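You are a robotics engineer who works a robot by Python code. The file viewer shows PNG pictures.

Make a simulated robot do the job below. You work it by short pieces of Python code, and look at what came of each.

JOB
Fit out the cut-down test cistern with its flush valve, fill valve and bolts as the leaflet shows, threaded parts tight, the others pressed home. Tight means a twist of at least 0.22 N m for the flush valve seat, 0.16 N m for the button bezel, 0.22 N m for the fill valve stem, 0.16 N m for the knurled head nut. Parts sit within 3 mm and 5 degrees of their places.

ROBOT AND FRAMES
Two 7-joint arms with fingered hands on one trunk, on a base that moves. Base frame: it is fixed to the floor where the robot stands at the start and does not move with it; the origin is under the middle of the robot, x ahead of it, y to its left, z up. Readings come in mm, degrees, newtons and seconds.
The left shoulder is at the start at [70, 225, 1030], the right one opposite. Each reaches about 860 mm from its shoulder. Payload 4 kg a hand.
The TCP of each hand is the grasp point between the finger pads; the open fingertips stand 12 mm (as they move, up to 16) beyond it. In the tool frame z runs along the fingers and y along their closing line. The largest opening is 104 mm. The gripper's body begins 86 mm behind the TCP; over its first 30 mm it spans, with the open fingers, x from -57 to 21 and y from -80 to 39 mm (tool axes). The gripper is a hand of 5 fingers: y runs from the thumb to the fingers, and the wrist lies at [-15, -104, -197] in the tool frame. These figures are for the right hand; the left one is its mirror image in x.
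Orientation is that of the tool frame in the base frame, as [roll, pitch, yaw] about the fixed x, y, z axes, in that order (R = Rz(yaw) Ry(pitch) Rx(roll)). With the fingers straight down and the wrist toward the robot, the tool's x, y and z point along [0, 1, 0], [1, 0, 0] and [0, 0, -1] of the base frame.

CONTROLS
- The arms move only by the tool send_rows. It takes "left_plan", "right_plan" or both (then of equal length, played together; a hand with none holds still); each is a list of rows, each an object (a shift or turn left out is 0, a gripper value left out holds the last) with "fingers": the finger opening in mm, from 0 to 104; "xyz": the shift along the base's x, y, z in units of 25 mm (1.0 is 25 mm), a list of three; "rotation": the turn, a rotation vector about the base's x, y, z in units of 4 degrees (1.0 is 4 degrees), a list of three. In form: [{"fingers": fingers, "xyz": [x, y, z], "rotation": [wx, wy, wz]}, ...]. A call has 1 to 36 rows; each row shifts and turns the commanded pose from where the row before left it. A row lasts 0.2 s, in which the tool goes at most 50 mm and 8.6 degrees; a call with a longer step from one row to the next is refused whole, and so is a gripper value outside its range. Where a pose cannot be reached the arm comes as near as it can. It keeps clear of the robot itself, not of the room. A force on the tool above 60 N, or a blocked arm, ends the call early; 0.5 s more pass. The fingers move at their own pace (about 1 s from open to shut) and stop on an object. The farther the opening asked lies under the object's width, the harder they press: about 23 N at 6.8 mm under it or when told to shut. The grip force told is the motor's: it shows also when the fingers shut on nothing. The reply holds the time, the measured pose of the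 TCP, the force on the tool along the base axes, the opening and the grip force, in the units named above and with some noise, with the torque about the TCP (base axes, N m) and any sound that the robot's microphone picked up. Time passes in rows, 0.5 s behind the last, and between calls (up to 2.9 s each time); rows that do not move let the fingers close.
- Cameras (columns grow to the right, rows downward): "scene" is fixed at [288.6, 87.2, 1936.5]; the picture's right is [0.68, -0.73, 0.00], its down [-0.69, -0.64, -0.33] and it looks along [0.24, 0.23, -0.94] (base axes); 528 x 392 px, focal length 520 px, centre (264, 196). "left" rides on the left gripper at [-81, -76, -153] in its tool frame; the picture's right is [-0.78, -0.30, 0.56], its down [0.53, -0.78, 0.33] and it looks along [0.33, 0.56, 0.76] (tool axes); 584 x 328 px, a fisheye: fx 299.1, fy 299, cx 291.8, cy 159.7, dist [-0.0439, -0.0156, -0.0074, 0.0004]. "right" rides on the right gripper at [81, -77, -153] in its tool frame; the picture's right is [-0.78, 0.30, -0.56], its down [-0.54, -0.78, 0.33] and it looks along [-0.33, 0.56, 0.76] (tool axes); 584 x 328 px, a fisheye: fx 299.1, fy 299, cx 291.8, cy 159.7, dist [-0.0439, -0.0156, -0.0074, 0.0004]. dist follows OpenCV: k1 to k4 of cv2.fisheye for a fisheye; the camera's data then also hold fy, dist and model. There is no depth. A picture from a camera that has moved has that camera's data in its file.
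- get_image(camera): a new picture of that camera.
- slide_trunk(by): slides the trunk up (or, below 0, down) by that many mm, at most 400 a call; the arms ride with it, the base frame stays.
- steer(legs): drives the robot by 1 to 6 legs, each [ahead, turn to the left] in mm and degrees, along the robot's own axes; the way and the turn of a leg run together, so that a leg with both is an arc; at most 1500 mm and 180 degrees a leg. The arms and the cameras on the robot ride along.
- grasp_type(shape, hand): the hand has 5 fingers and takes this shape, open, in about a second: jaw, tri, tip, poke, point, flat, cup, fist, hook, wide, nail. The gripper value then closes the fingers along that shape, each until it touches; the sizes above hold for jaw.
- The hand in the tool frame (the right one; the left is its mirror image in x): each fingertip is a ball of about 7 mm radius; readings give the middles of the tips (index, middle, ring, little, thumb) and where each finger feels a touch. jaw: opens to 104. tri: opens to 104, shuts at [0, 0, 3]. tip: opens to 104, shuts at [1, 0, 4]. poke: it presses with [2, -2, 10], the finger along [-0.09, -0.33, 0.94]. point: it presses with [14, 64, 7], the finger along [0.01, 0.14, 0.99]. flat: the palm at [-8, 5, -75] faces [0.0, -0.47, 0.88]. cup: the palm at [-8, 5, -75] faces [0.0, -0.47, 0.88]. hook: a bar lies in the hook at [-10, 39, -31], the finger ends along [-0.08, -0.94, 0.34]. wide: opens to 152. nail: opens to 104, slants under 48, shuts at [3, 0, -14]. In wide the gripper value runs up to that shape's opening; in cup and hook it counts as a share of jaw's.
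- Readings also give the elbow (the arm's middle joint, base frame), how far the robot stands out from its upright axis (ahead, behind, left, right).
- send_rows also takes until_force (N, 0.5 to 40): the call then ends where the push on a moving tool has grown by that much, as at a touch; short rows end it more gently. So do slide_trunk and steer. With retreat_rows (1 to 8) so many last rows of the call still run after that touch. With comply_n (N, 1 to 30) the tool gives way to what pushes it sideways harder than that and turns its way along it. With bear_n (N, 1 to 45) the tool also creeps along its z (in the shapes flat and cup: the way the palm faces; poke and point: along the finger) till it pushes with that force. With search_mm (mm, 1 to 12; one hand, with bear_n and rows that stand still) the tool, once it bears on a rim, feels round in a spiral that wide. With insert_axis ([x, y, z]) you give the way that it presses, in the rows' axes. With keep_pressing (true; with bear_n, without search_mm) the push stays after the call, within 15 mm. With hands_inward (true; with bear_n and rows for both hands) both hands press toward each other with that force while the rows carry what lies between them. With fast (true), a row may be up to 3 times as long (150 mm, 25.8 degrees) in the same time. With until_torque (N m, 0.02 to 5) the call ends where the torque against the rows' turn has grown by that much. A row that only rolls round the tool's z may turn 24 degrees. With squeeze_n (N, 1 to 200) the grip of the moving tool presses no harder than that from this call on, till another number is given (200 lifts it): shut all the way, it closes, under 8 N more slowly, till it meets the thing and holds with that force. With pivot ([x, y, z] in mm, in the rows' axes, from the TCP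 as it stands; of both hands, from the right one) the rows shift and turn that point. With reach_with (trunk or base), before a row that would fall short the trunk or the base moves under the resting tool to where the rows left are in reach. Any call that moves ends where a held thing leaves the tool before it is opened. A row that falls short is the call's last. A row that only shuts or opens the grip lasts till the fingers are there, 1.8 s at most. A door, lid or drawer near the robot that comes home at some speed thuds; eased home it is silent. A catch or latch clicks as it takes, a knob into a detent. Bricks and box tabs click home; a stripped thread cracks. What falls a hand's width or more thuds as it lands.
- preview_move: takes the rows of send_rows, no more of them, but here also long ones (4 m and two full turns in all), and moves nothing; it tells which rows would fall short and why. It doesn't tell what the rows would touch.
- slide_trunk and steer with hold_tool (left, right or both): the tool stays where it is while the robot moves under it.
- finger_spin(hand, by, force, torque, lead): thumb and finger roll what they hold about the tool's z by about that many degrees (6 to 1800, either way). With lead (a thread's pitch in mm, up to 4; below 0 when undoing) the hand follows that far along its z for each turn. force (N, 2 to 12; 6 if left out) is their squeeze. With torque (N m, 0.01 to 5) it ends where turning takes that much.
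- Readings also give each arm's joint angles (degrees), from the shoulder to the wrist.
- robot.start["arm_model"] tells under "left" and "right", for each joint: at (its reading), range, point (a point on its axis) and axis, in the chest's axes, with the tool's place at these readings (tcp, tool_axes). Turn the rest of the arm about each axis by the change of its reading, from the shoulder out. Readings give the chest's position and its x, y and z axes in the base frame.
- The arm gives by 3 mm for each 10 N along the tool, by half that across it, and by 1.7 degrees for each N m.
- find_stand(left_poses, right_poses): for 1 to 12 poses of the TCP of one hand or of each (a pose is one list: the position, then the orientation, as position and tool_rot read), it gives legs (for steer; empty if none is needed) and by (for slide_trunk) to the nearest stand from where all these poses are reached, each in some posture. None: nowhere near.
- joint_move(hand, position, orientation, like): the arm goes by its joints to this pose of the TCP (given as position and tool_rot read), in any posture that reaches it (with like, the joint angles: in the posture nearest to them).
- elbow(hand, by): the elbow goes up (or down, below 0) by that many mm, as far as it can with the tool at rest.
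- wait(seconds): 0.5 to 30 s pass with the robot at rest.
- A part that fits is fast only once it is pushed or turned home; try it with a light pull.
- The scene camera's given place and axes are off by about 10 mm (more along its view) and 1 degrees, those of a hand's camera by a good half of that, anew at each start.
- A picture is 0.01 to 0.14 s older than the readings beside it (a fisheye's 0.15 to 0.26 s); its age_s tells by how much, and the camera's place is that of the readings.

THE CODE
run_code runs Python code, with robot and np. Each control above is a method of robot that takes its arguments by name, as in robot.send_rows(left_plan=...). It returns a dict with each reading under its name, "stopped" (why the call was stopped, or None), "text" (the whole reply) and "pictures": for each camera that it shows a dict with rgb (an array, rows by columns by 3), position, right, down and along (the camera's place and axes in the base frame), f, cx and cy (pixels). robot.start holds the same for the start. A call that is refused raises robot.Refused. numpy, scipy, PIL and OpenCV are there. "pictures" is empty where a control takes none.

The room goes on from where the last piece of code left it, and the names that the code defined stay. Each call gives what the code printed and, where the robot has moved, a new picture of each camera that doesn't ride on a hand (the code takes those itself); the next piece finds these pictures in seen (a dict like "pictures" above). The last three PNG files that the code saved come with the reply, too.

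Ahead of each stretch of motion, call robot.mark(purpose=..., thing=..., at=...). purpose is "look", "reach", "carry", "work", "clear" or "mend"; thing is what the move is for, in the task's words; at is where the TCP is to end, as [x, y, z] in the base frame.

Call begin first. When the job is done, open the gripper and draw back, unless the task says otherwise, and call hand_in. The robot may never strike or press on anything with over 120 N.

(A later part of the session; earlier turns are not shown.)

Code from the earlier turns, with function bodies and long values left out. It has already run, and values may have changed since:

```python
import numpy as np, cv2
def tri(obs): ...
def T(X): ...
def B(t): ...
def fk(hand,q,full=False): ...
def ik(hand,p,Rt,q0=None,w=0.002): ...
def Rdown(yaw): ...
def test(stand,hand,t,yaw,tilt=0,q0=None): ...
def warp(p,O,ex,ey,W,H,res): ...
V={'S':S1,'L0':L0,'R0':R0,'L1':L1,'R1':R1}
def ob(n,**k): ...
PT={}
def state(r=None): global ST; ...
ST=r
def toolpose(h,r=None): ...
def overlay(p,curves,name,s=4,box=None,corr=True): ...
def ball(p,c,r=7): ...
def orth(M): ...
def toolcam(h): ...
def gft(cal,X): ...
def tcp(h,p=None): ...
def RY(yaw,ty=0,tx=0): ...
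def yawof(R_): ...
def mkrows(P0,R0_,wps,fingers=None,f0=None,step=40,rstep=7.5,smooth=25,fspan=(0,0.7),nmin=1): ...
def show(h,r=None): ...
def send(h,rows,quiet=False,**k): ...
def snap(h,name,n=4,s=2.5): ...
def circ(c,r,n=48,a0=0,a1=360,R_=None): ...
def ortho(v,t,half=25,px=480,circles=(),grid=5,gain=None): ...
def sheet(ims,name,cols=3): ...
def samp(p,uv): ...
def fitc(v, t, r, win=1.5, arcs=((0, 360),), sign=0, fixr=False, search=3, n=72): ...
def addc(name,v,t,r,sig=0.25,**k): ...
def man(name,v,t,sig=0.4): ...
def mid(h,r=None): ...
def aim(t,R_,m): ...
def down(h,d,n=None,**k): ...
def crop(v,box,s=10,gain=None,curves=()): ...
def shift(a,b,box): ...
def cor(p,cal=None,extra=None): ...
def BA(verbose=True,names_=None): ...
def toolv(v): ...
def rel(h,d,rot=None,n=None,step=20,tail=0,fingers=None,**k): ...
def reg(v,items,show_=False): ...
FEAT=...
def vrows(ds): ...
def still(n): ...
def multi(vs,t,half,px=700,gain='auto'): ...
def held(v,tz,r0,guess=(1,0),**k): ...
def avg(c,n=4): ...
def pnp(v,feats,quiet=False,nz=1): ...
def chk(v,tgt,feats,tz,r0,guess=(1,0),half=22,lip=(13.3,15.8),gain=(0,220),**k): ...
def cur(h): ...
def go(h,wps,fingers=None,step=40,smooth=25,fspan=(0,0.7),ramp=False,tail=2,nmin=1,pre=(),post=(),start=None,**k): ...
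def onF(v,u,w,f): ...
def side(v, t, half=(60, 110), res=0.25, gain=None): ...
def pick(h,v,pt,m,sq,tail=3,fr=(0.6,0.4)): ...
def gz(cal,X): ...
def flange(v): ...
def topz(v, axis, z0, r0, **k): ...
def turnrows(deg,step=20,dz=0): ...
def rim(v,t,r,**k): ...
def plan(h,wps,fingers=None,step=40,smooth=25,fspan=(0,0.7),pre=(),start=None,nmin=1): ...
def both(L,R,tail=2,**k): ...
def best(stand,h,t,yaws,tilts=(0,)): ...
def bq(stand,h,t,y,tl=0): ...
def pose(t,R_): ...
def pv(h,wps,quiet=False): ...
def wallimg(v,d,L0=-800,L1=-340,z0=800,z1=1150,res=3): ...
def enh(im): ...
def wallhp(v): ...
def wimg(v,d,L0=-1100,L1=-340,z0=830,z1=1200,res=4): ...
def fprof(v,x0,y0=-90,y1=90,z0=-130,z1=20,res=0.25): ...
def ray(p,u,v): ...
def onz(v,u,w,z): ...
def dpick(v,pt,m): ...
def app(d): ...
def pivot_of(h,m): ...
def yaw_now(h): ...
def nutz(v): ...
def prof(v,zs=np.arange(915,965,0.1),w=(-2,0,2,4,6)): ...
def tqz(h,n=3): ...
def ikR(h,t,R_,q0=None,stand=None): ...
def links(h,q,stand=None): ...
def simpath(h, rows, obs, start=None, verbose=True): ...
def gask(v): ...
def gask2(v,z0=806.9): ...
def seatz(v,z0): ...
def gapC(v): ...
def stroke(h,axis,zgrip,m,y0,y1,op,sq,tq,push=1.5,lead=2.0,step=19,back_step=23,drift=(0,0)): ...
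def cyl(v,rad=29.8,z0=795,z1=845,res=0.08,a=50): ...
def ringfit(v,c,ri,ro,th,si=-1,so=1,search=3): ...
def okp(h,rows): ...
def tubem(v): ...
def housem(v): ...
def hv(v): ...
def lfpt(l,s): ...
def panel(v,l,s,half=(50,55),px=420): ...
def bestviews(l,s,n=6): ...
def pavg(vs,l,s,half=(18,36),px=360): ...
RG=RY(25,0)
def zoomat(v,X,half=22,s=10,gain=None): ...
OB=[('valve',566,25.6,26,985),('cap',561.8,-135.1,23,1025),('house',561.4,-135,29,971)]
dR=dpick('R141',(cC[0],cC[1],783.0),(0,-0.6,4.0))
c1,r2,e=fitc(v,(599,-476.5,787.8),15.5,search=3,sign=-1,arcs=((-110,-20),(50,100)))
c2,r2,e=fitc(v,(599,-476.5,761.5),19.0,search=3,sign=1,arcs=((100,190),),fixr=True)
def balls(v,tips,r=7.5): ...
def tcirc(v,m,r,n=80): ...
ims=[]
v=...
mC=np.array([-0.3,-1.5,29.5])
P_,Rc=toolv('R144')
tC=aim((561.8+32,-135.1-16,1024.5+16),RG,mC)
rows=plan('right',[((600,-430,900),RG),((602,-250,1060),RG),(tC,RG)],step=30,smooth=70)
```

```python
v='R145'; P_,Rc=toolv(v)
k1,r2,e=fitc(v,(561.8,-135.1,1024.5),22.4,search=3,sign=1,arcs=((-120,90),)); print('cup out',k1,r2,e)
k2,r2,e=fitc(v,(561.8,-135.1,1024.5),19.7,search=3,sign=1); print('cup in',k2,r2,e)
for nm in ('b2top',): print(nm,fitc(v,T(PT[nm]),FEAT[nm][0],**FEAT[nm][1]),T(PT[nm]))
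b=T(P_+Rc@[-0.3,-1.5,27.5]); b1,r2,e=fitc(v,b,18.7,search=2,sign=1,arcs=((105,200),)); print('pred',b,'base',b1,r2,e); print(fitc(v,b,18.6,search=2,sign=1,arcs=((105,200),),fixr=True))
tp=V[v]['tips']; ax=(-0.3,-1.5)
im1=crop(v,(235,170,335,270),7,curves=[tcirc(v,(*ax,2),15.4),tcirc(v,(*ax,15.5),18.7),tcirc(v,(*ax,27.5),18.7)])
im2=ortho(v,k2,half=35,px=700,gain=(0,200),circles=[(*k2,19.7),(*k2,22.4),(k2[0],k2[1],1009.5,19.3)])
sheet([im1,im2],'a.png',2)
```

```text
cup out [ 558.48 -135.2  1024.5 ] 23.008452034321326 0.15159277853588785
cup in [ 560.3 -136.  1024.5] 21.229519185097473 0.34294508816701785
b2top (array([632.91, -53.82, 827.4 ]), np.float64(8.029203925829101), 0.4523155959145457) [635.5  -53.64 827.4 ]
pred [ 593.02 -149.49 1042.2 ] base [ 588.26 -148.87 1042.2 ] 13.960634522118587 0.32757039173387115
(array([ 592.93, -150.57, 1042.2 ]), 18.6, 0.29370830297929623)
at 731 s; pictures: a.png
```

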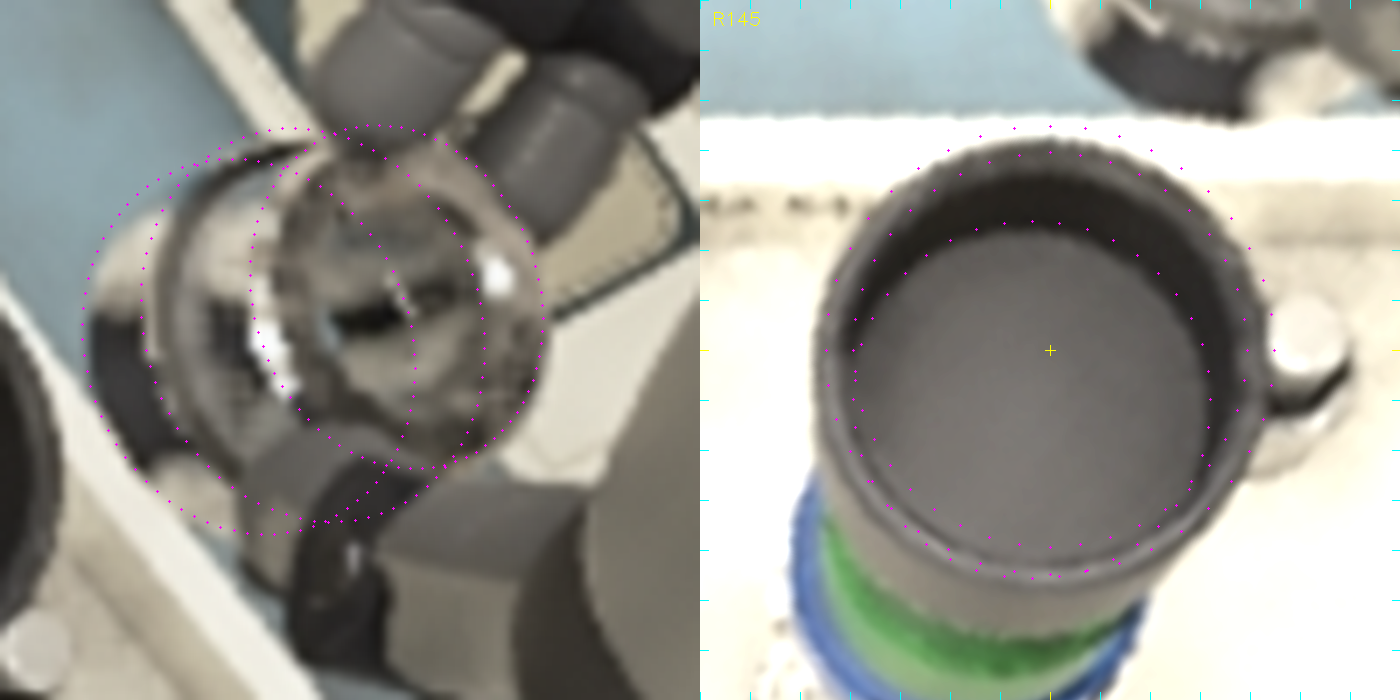

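```python
dx=np.array([558.6-593.0,-135.2+150.0,0])
robot.mark(purpose='carry',thing='button body',at=list(B(T(P_)+dx+[0,0,-30])))
rows=vrows([dx*0.5+[0,0,-3],dx*0.43+[0,0,-5],dx*0.07+[0,0,-3]])
r=send('right',rows+still(1),quiet=True)
r=send('right',vrows([[0,0,-2.5]]*10)+still(2),until_force=3)
print(r.get('heard'),ST['right_fingertips'])
snap('right','R146'); P_,Rc=toolv('R146'); print('body bottom',T(P_+Rc@mC))
```

```text
right T [ 563.28 -133.14 1040.1 ] yaw 25.2 z-axis [ 0.  -0.1] F [-0.06 -0.21  1.5 ] Tq [0.01, -0.01, 0.02] open 23.7 grip 12.1 stopped stopped in row 10 (right hand): the force on the tool changed by as much as was asked; the commanded pose now lies on the row's line, as far along as the tool got
   tips [7.6, 17.9, 4.3] [1.4, -21.2, 3.2] q [ 96  28 -85 132  63 -83  77] {'right_touch': [[5.9, 13.8, 4.4], [-6.1, 12.8, 4.1], None, None, [0.6, -16.0, 2.4]], "right joints allow a turn about the tool's z of": [120.0, -230.0], 'stopped in row 10 (right hand)': "the force on the tool changed by as much as was asked; the commanded pose now lies on the row's line, as far along as the tool got"}
None [[7.6, 17.9, 4.3], [-9.5, 16.8, 4.3], [-25.4, -2.9, -65.6], [-37.5, -5.9, -71.1], [1.4, -21.2, 3.2]]
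body bottom [ 562.07 -134.09 1010.6 ]
at 734 s; pictures: scene, right.png
```

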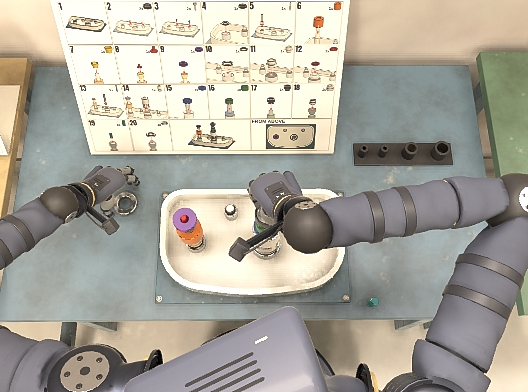

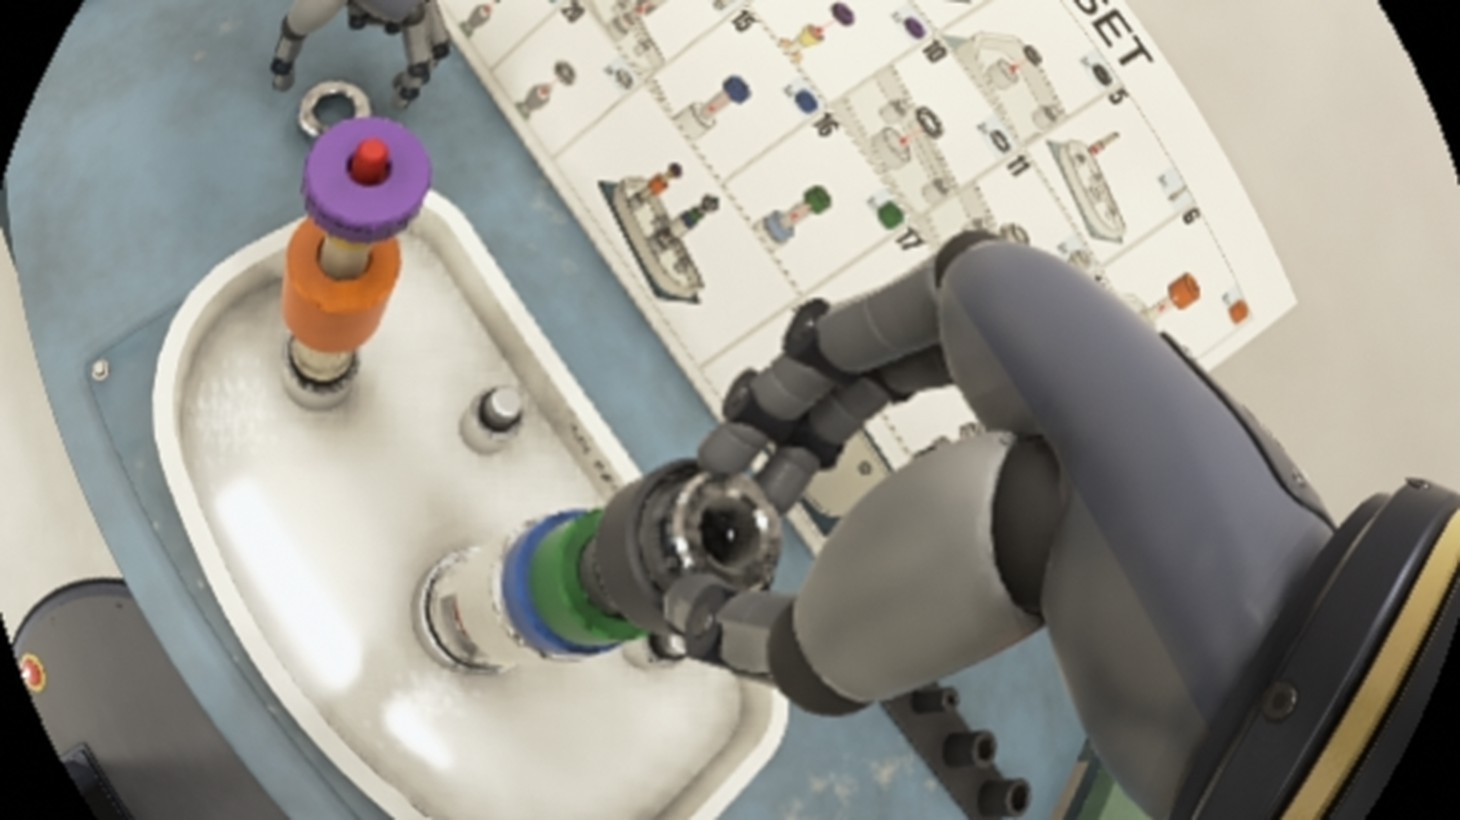

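```python
robot.mark(purpose='work',thing='button body',at=list(B(T(P_)+[0,0,-2])))
r=send('right',still(10),bear_n=11,insert_axis=[0,0,-1])
print(r.get('heard'),ST['right_fingertips'])
snap('right','R147'); P_,Rc=toolv('R147'); print('body bottom',T(P_+Rc@mC))
sheet([crop(k,(225,165,325,265),7,gain=(0,200)) for k in ('R146','R147')],'a.png',2)
```

```text
right T [ 561.19 -134.   1038.21] yaw 25.2 z-axis [0.3 0.2] F [-1.07  0.47 10.5 ] Tq [0.04, -0.03, 0.0] open 25.2 grip 12.1 stopped None
   tips [8.5, 18.1, 3.1] [-0.2, -21.2, 2.8] q [ 96  28 -86 132  62 -83  77] {'left_mean force': [-0.07, 0.1, -0.15], 'right_mean force': [0.01, -0.02, 9.53], 'right_touch': [[5.3, 15.1, 5.5], [-7.3, 12.9, 4.5], None, None, [0.6, -16.1, 3.0]], "right joints allow a turn about the tool's z of": [120.0, -230.0]}
None [[8.5, 18.1, 3.1], [-9.5, 16.8, 4.3], [-25.4, -2.9, -65.6], [-37.5, -5.9, -71.1], [-0.2, -21.2, 2.8]]
body bottom [ 560.12 -134.82 1008.7 ]
at 736 s; pictures: scene, right.png, a.png
```

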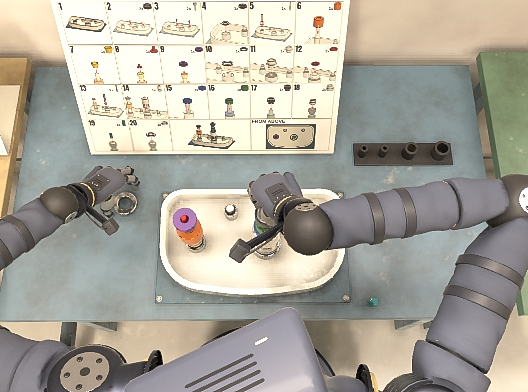

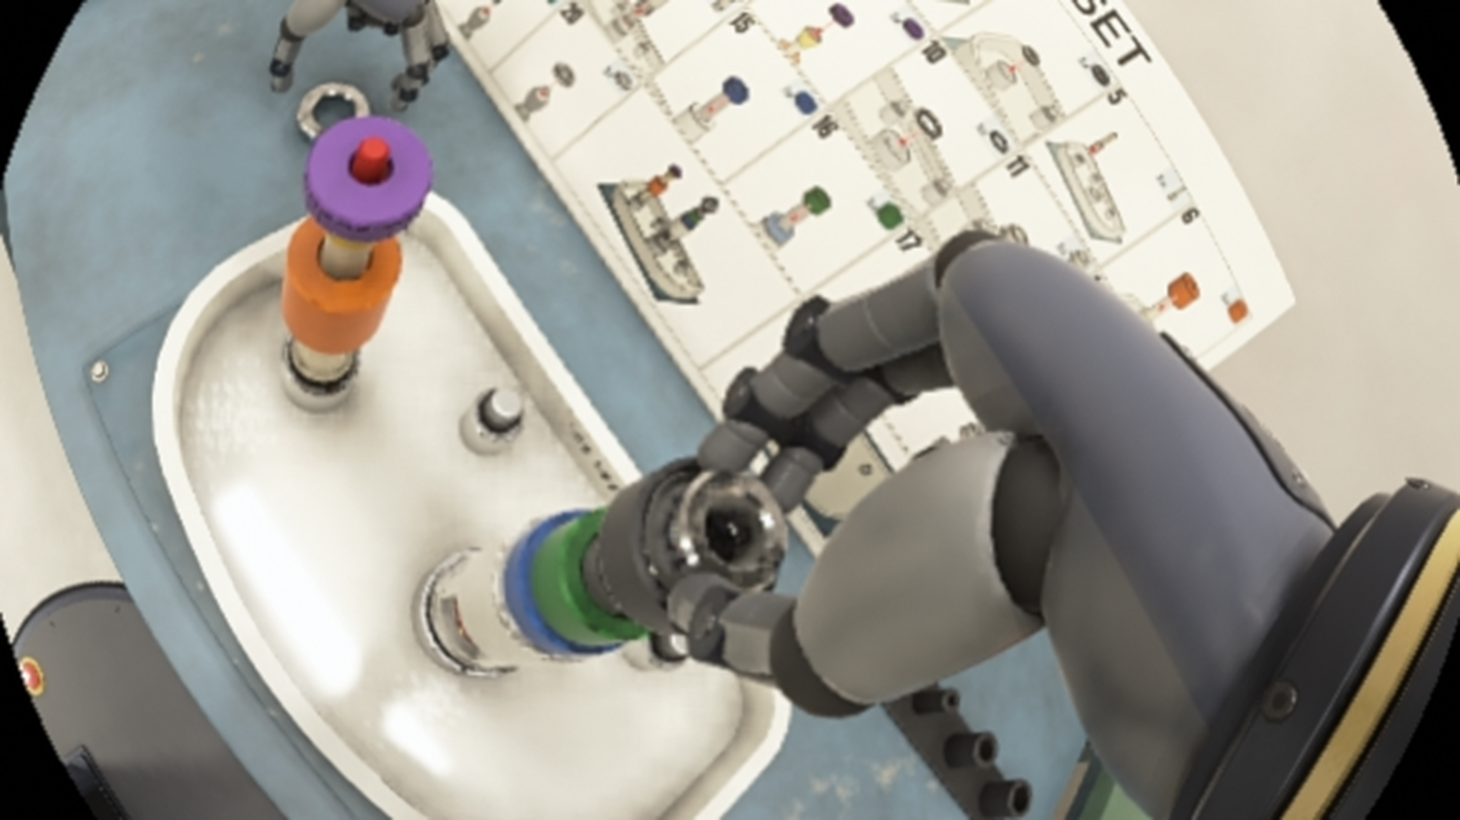

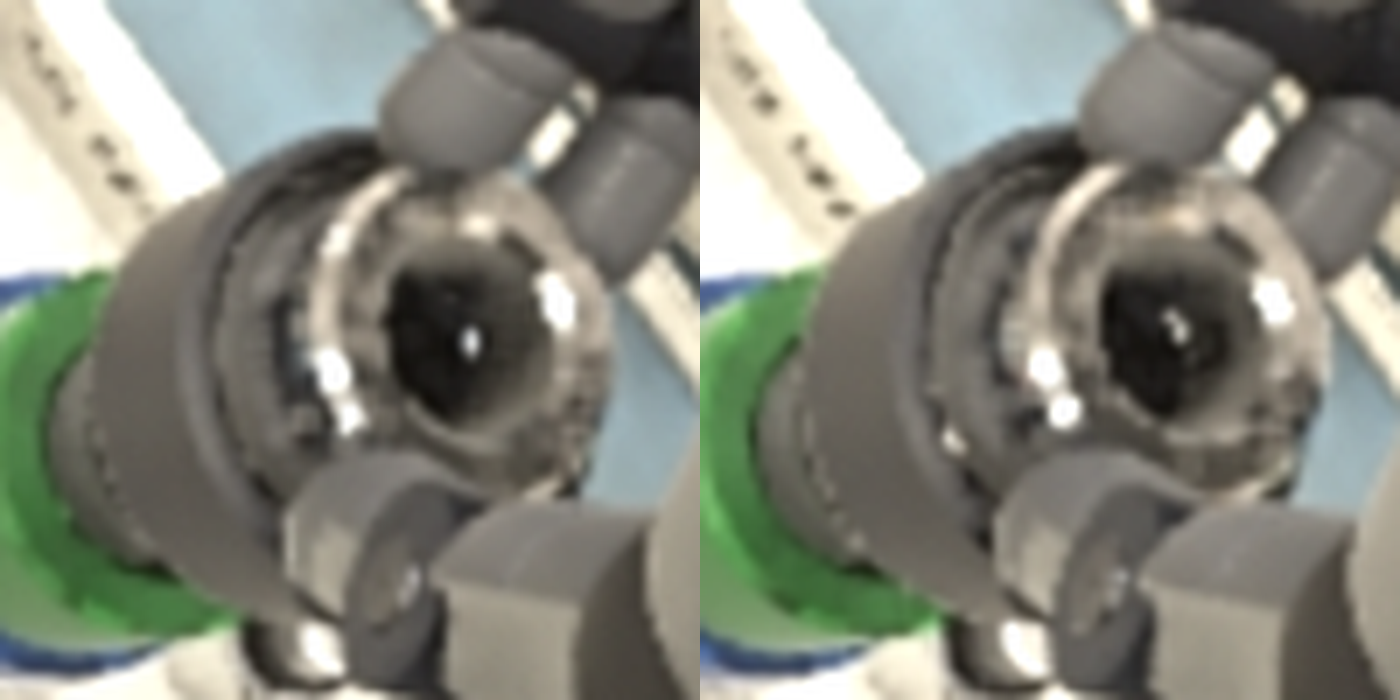

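```python
r=send('right',vrows([[0,0,2]]*5)+still(2),until_force=15)
print(r.get('heard'),ST['right_fingertips'])
snap('right','R148'); P_,Rc=toolv('R148'); print('body bottom',T(P_+Rc@mC))
sheet([crop(k,(205,165,325,265),6,gain=(0,200)) for k in ('R147','R148')],'a.png',2)
```

```text
right T [ 561.31 -134.55 1043.84] yaw 25.1 z-axis [0.3 0. ] F [-0.64  0.05 -0.7 ] Tq [0.01, 0.0, 0.01] open 23.0 grip 11.9 stopped None
   tips [8.2, 18.3, 3.7] [-0.2, -21.2, 2.8] q [ 96  28 -85 132  63 -83  77] {'left_mean force': [-0.05, -0.12, -0.47], 'right_mean force': [-0.81, 0.03, -0.3], 'right_touch': [[6.2, 13.8, 4.5], [-6.5, 13.2, 4.0], None, None, [0.4, -15.7, 3.4]], "right joints allow a turn about the tool's z of": [120.0, -230.0]}
None [[8.2, 18.3, 3.7], [-9.2, 18.2, 3.8], [-25.4, -2.9, -65.6], [-37.5, -5.9, -71.1], [-0.2, -21.2, 2.8]]
body bottom [ 560.24 -135.45 1014.33]
at 738 s; pictures: scene, right.png, a.png
```

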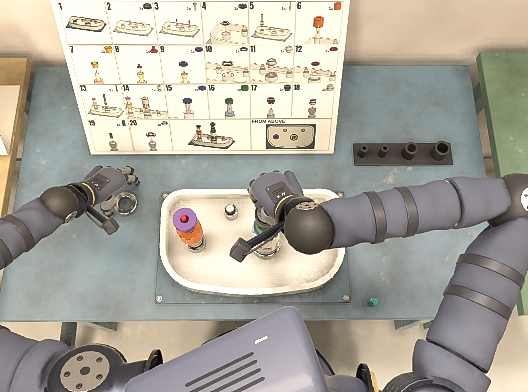

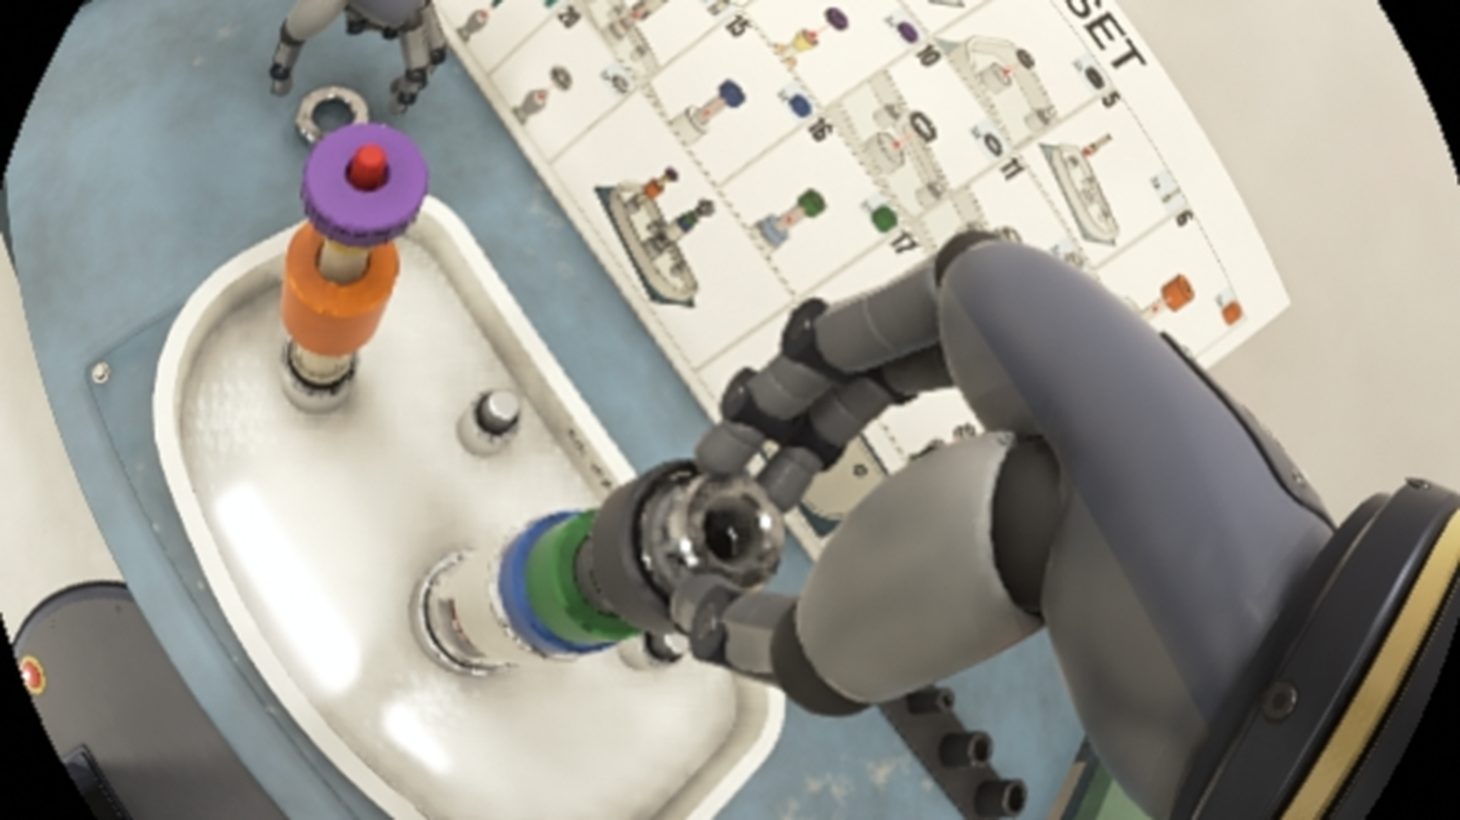

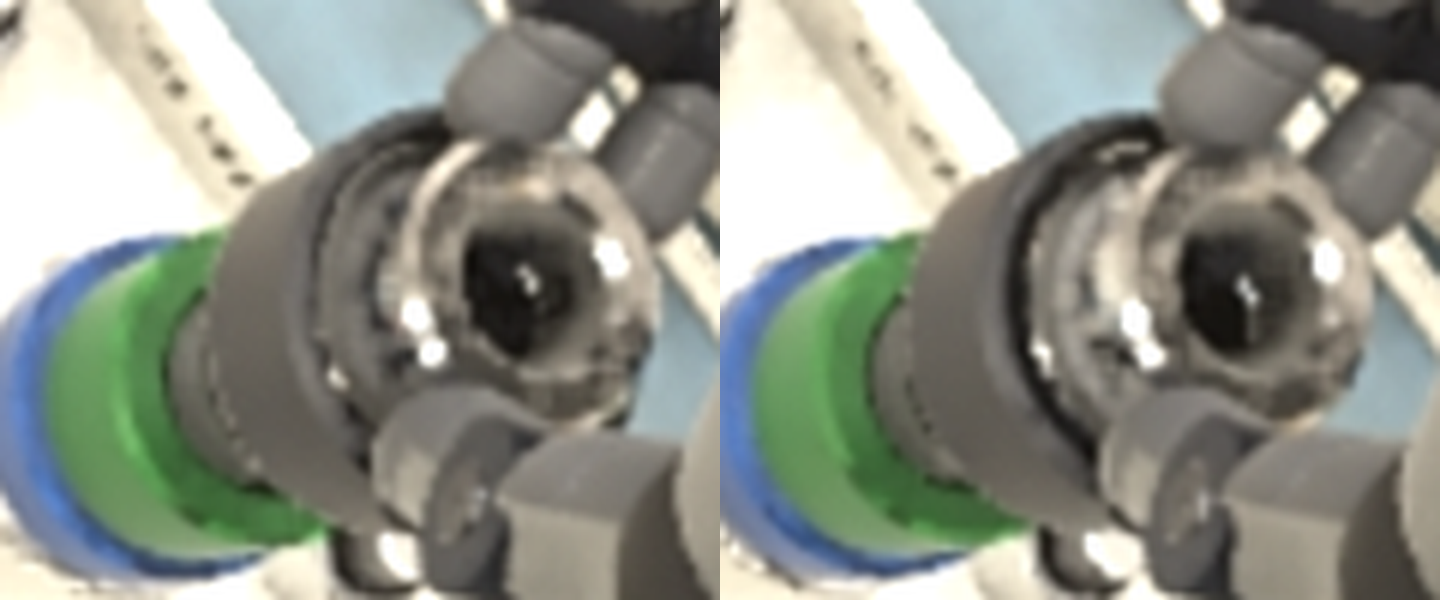

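```python
robot.mark(purpose='work',thing='button body',at=list(B(T(P_)+[0,0,-6])))
rows=vrows([[-0.4,0,6],[0,0,7],[0,0,2]]); rows[0]['fingers']=0
r=send('right',rows+still(2),squeeze_n=22)
snap('right','R149')
if not r['stopped']:
    r=send('right',vrows([[0,0,-3]]*4+[[0,0,-2]]*6)+still(2),until_force=4)
    print(r.get('heard'))
    r=send('right',still(12),bear_n=20,insert_axis=[0,0,-1])
    print(r.get('heard'),ST['right_fingertips'])
    snap('right','R150'); P_,Rc=toolv('R150'); print('body bottom',T(P_+Rc@mC))
    sheet([crop(k,(205,165,325,265),6,gain=(0,200)) for k in ('R149','R150')],'a.png',2)
```

```text
right T [ 561.02 -132.98 1058.86] yaw 25.2 z-axis [0.4 0.2] F [-0.35 -0.22 -0.2 ] Tq [-0.01, 0.01, -0.02] open 19.2 grip 21.9 stopped None
   tips [9.2, 16.2, 3.3] [-0.2, -21.2, 2.8] q [ 98  28 -83 132  66 -84  76] {'left_mean force': [0.32, -0.07, -0.27], 'right_mean force': [0.19, -0.25, -0.18], 'right_touch': [[6.9, 13.4, 3.9], [-6.9, 12.6, 4.4], None, None, [0.1, -16.1, 2.1]], "right joints allow a turn about the tool's z of": [130.0, -230.0]}
right T [ 559.87 -132.6  1041.42] yaw 25.2 z-axis [0.4 0.1] F [ 0.87 -0.68  1.1 ] Tq [0.01, -0.01, 0.0] open 20.0 grip 21.6 stopped stopped in row 11 (right hand): the force on the tool changed by as much as was asked; the commanded pose now lies on the row's line, as far along as the tool got
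   tips [9.9, 16.5, 3.9] [2.4, -19.7, 2.6] q [ 96  28 -85 133  62 -84  77] {'right_touch': [[6.0, 13.9, 5.1], [-6.0, 13.2, 4.9], None, None, [2.4, -16.0, 3.5]], "right joints allow a turn about the tool's z of": [120.0, -230.0], 'stopped in row 11 (right hand)': "the force on the tool changed by as much as was asked; the commanded pose now lies on the row's line, as far along as the tool got"}
None
right T [ 560.91 -133.76 1038.8 ] yaw 25.1 z-axis [0.9 0.4] F [-0.87 -1.65 18.7 ] Tq [-0.05, 0.03, -0.05] open 20.4 grip 22.6 stopped None
   tips [9.9, 16.5, 3.9] [0.3, -21.5, 3.2] q [ 95  28 -85 133  61 -84  77] {'left_mean force': [0.02, -0.05, 0.08], 'right_mean force': [0.92, -1.04, 17.62], 'right_touch': [[6.9, 14.0, 4.5], [-5.4, 12.4, 7.5], None, None, [1.6, -17.7, 4.2]], "right joints allow a turn about the tool's z of": [120.0, -230.0]}
None [[9.9, 16.5, 3.9], [-8.4, 15.3, 3.8], [-25.4, -2.9, -65.6], [-37.5, -5.9, -71.1], [0.3, -21.5, 3.2]]
body bottom [ 560.13 -134.46 1009.28]
at 744 s; pictures: scene, right.png, a.png
```

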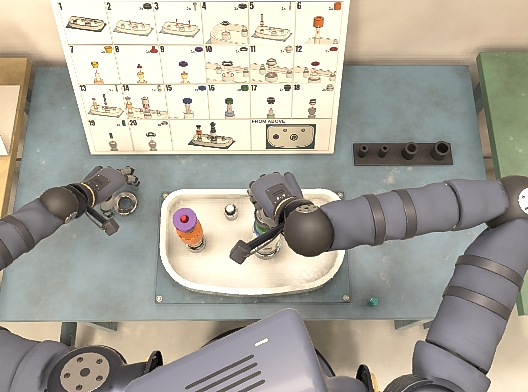

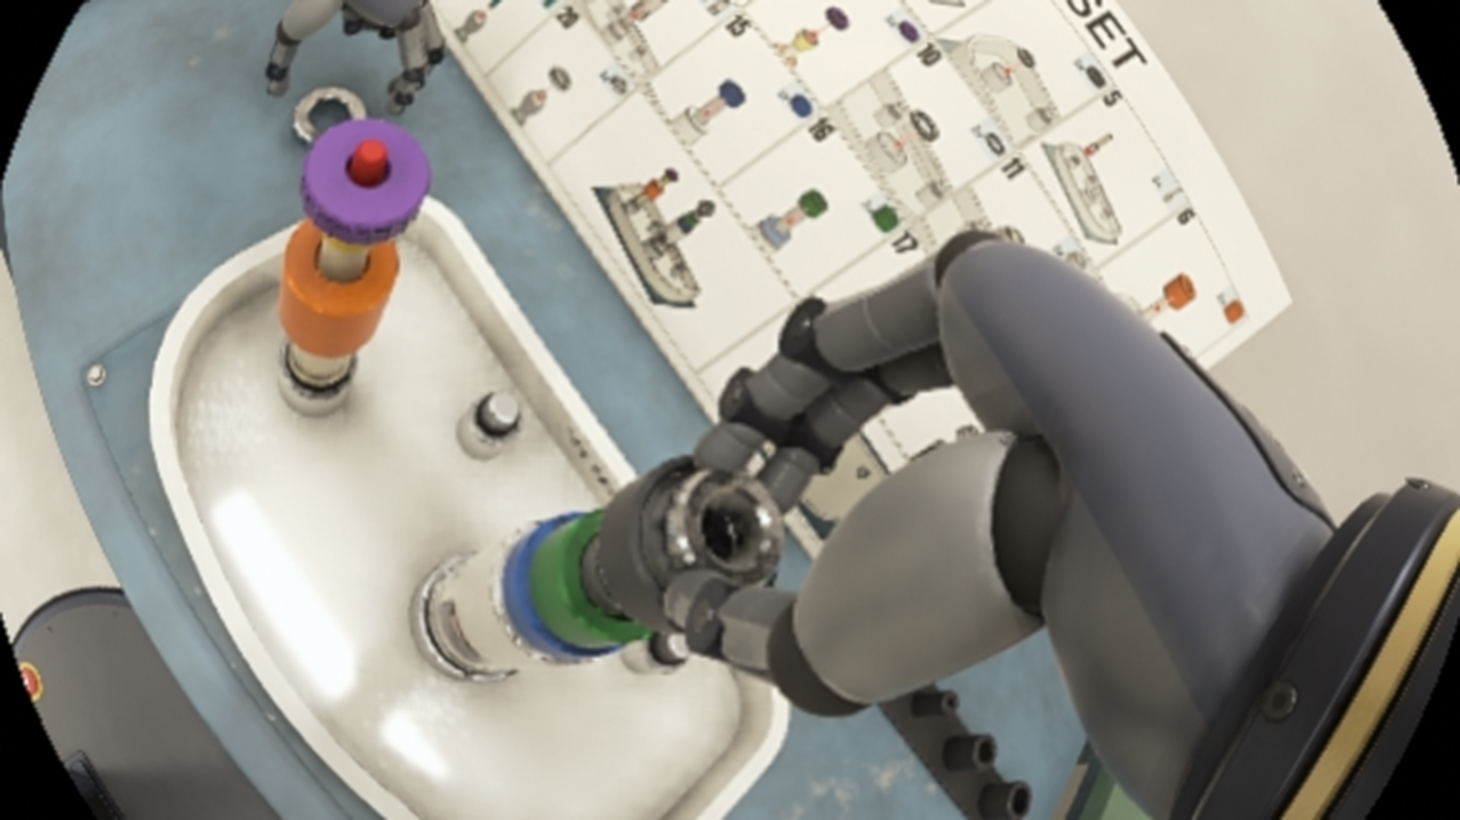

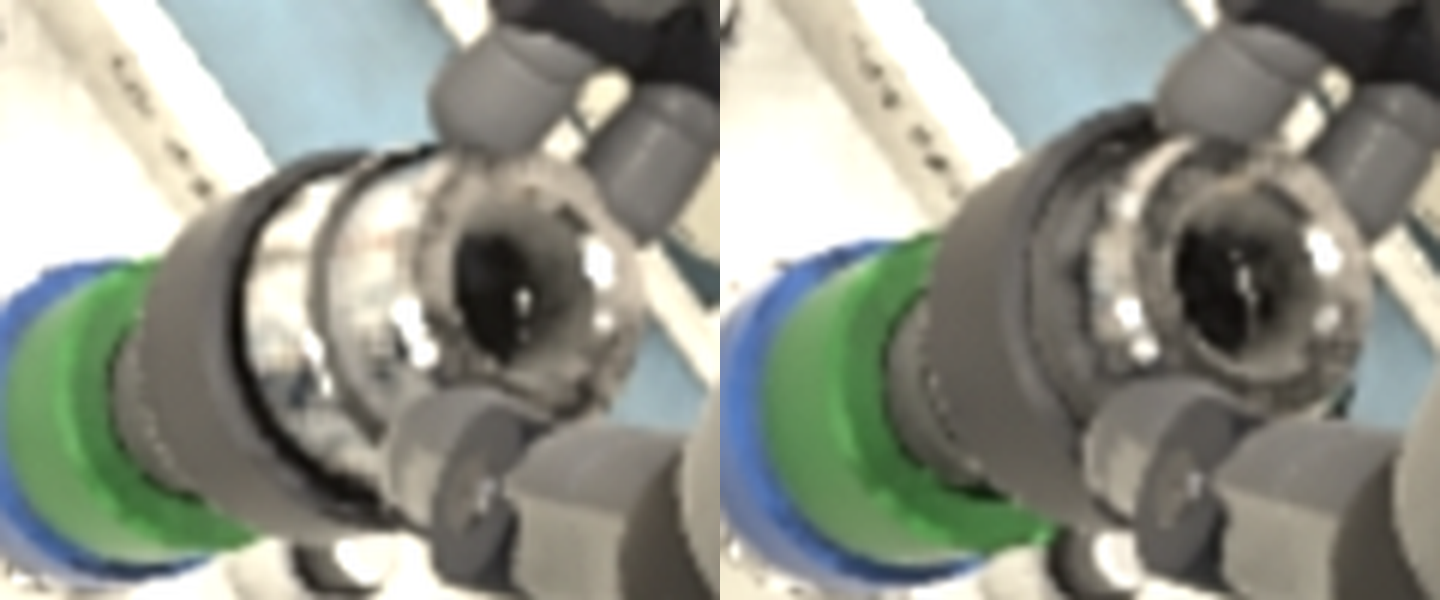

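```python
r=send('right',vrows([[0,0,2.4]]*5)+still(2),until_force=26)
print(r.get('heard'),ST['right_fingertips'])
snap('right','R151'); P_,Rc=toolv('R151'); print('body bottom',T(P_+Rc@mC))
sheet([crop(k,(205,165,325,265),6,gain=(0,200)) for k in ('R150','R151')],'a.png',2)
```

```text
right T [ 560.93 -133.29 1041.12] yaw 25.2 z-axis [0.3 0.3] F [ 0.82  0.87 -0.5 ] Tq [0.03, -0.01, 0.0] open 20.1 grip 21.7 stopped None
   tips [9.9, 16.5, 3.9] [0.3, -21.5, 3.2] q [ 95  28 -84 133  62 -84  77] {'left_mean force': [0.41, 0.08, -0.26], 'right_mean force': [0.21, 0.05, 0.16], 'right_touch': [[7.6, 13.8, 4.4], [-6.0, 13.2, 4.9], None, None, [2.7, -15.7, 2.9]], "right joints allow a turn about the tool's z of": [120.0, -230.0]}
None [[9.9, 16.5, 3.9], [-7.8, 16.5, 4.2], [-25.4, -2.9, -65.6], [-37.5, -5.9, -71.1], [0.3, -21.5, 3.2]]
body bottom [ 559.88 -134.05 1011.61]
at 746 s; pictures: scene, right.png, a.png
```

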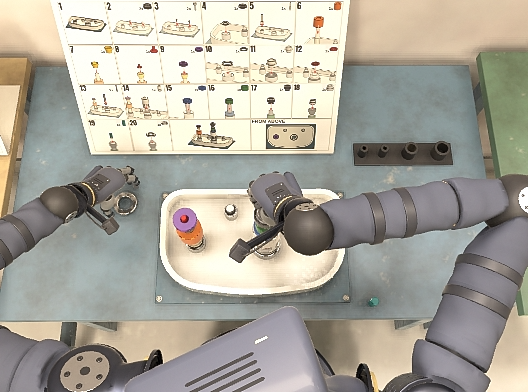

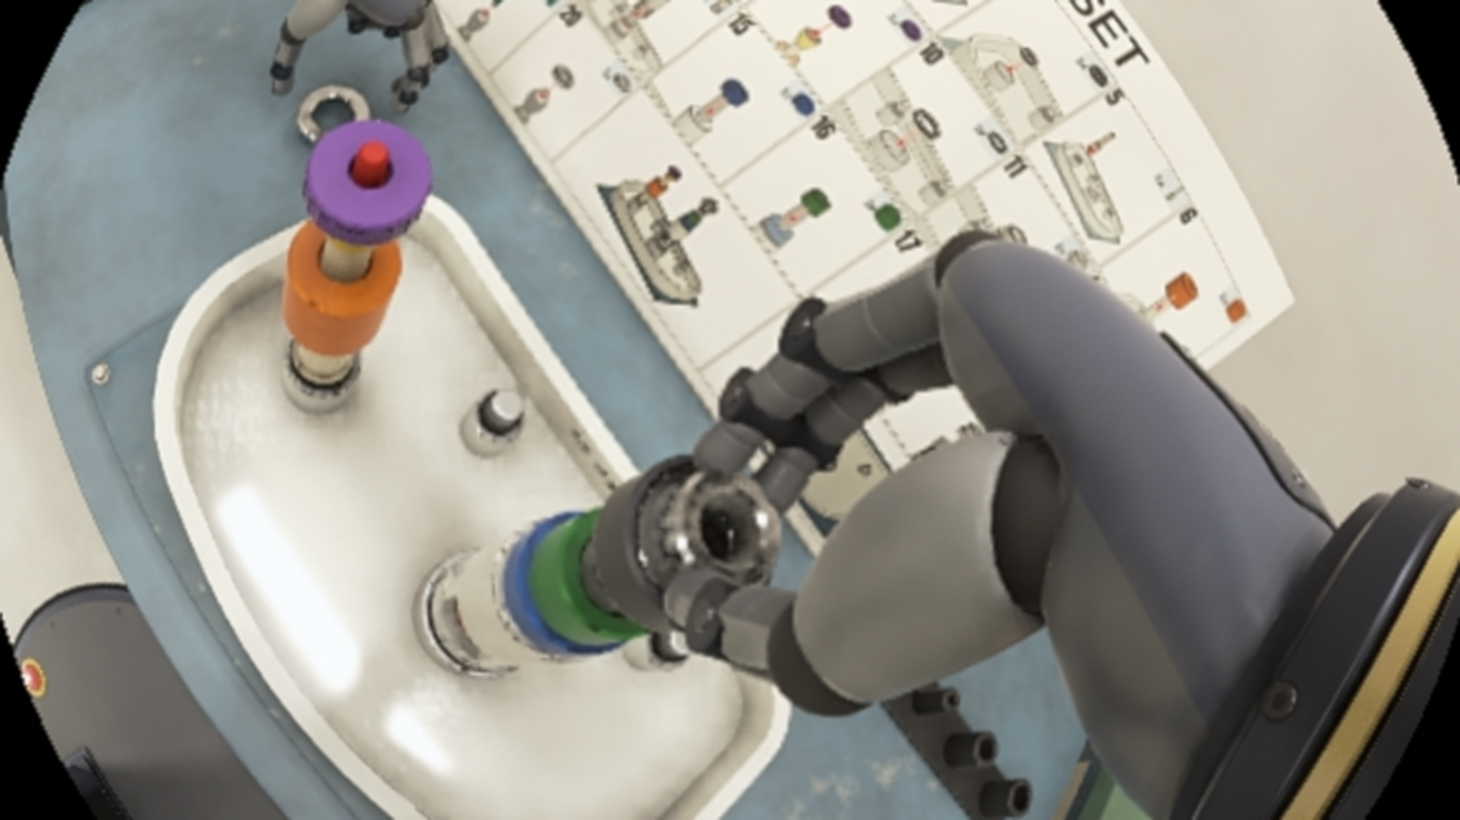

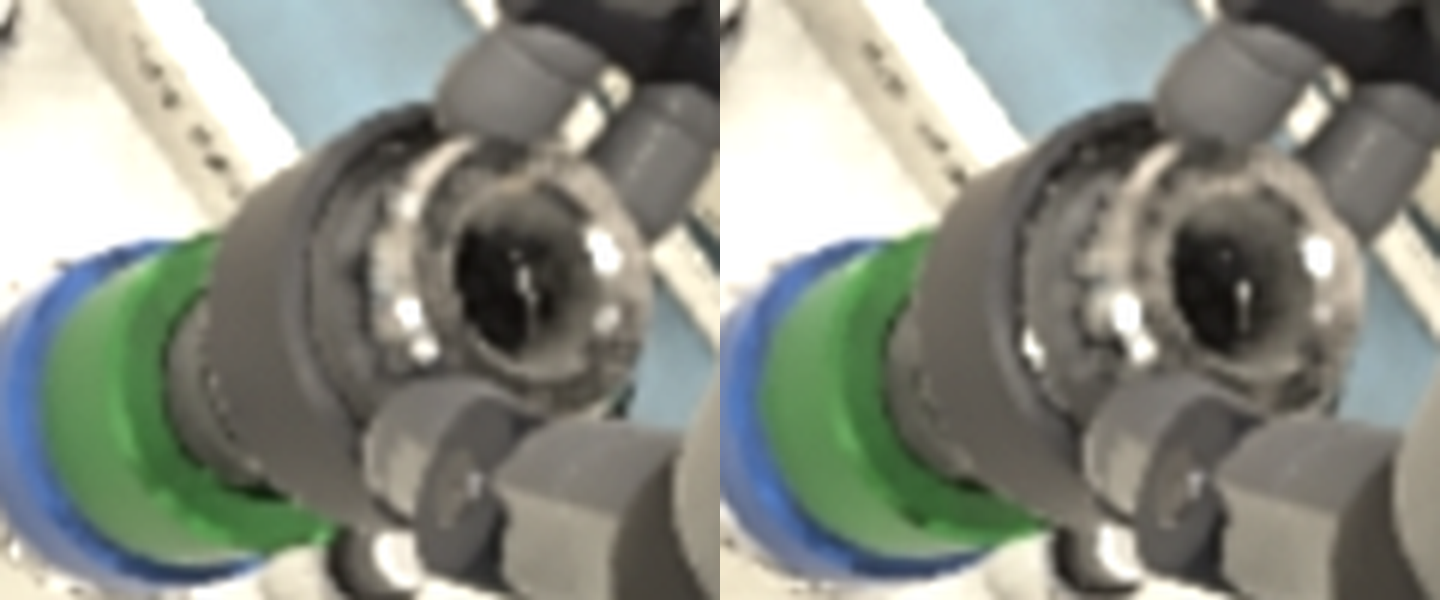

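```python
r=send('right',vrows([[0,0,2]]*2)+still(3),until_force=6)
print(r.get('heard'),ST['right_fingertips'])
snap('right','R152'); P_,Rc=toolv('R152'); print('body bottom',T(P_+Rc@mC))
sheet([crop(k,(205,165,325,265),6,gain=(0,200)) for k in ('R151','R152')],'a.png',2)
```

```text
right T [ 561.86 -132.39 1045.59] yaw 25.2 z-axis [0.5 0.2] F [-0.29  0.13 -0.7 ] Tq [0.01, 0.01, 0.0] open 20.1 grip 21.7 stopped None
   tips [9.9, 16.5, 3.9] [0.3, -21.5, 3.2] q [ 96  28 -84 132  63 -84  77] {'left_mean force': [-0.08, 0.2, 0.19], 'right_mean force': [-0.13, 0.25, -0.63], 'right_touch': [[7.2, 13.8, 4.9], [-5.9, 13.3, 4.4], None, None, [1.7, -16.2, 2.4]], "right joints allow a turn about the tool's z of": [120.0, -230.0]}
None [[9.9, 16.5, 3.9], [-7.8, 16.5, 4.2], [-25.4, -2.9, -65.6], [-37.5, -5.9, -71.1], [0.3, -21.5, 3.2]]
body bottom [ 560.86 -133.2  1016.07]
at 747 s; pictures: scene, right.png, a.png
```

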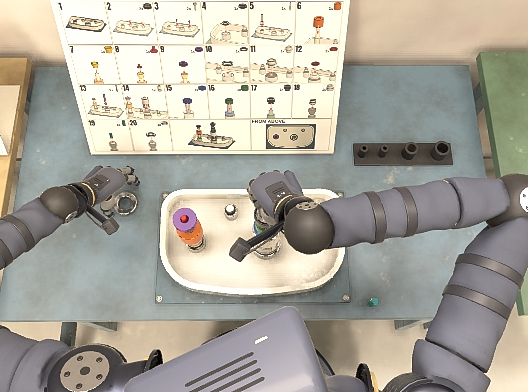

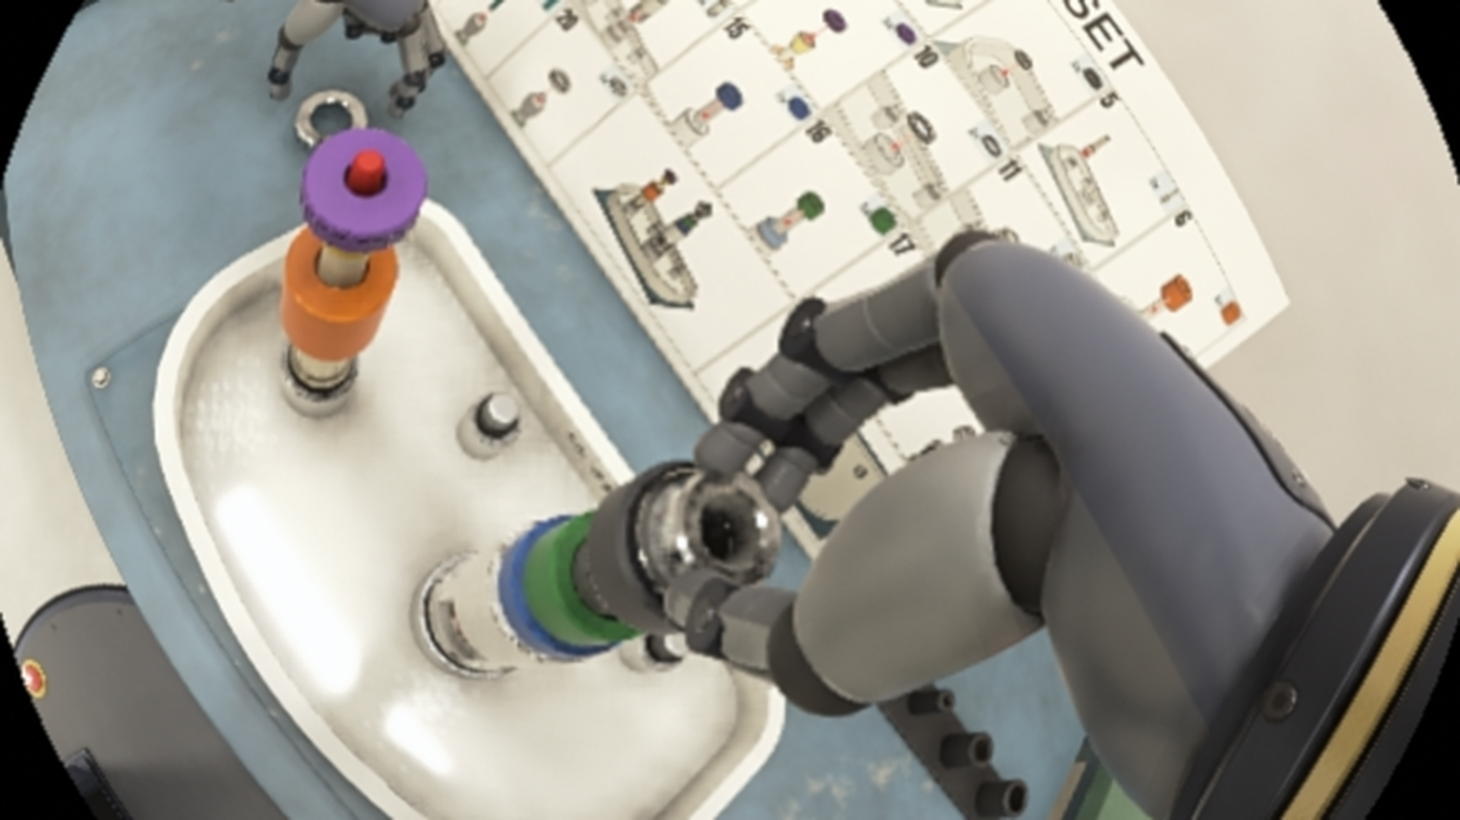

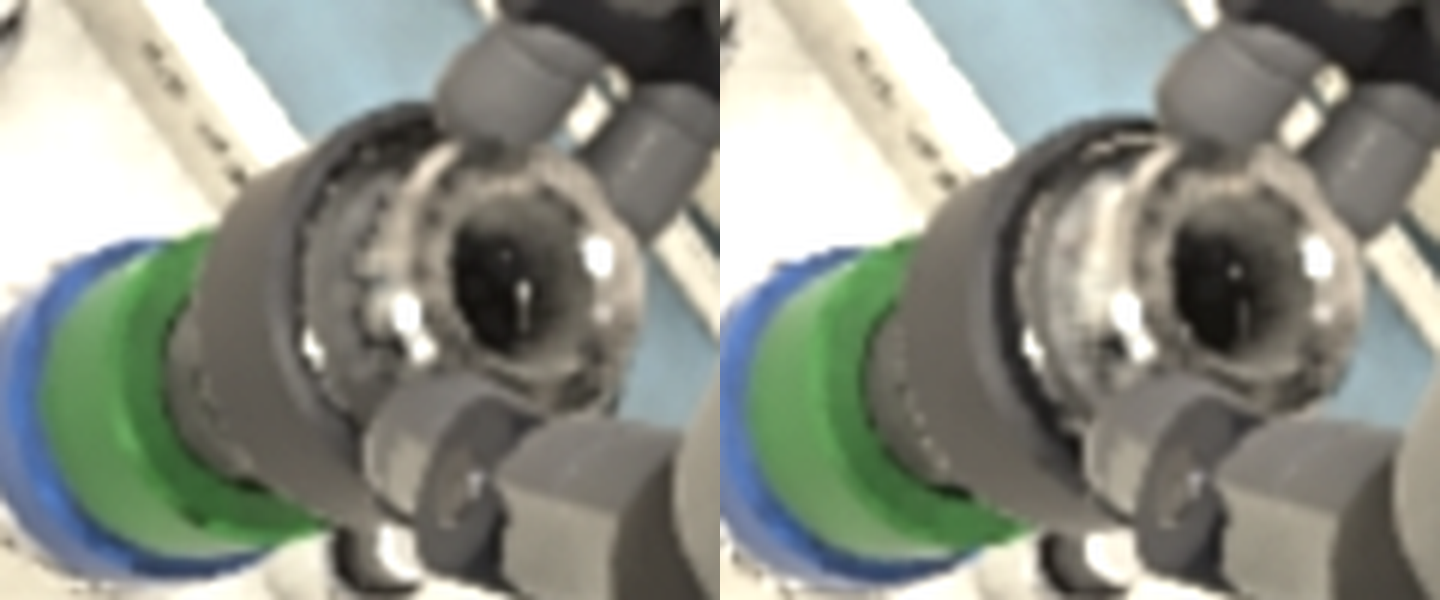

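```python
robot.mark(purpose='work',thing='button body',at=list(B(T(P_)+[0,0,-7])))
r=send('right',still(10),bear_n=20,insert_axis=[0,0,-1])
t0=tqz('right',6); print('tq0',t0)
snap('right','R153',s=0)
r=send('right',turnrows(25,5)+still(1),bear_n=20,insert_axis=[0,0,-1],pivot=pivot_of('right',(0.3,-1.2,0)),until_torque=0.35)
print(r.get('heard')); t1=tqz('right',6); print('tq1',t1)
snap('right','R154')
```

```text
right T [ 562.48 -132.17 1037.91] yaw 25.1 z-axis [1.  0.7] F [-0.59 -1.5  20.  ] Tq [0.01, -0.03, 0.0] open 20.5 grip 22.2 stopped None
   tips [9.9, 16.5, 3.9] [0.3, -21.5, 3.2] q [ 94  28 -85 133  61 -84  78] {'left_mean force': [-0.04, -0.05, 0.04], 'right_mean force': [0.75, -1.33, 15.73], 'right_touch': [[7.5, 14.4, 4.9], [-5.5, 12.8, 7.5], None, None, [0.9, -16.1, 3.5]], "right joints allow a turn about the tool's z of": [120.0, -230.0]}
tq0 (array([-0.  , -0.03,  0.  ]), array([-0.21, -1.02, 18.42]))
right T [ 559.98 -130.98 1037.7 ] yaw 0.2 z-axis [1.2 0.5] F [ 0.19  0.92 21.1 ] Tq [0.03, -0.14, 0.12] open 20.5 grip 22.3 stopped None
   tips [10.1, 15.1, 3.6] [-4.4, -20.5, 1.8] q [  95   19  -85  131   61 -102  104] {'right_touch': [[8.0, 13.3, 4.4], [-6.4, 13.7, 5.2], None, None, [-2.7, -16.3, 2.4]], "right joints allow a turn about the tool's z of": [100.0, -260.0]}
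None
tq1 (array([ 0.06, -0.11,  0.07]), array([-0.38,  0.68, 18.8 ]))
at 757 s; pictures: scene, right.png
```

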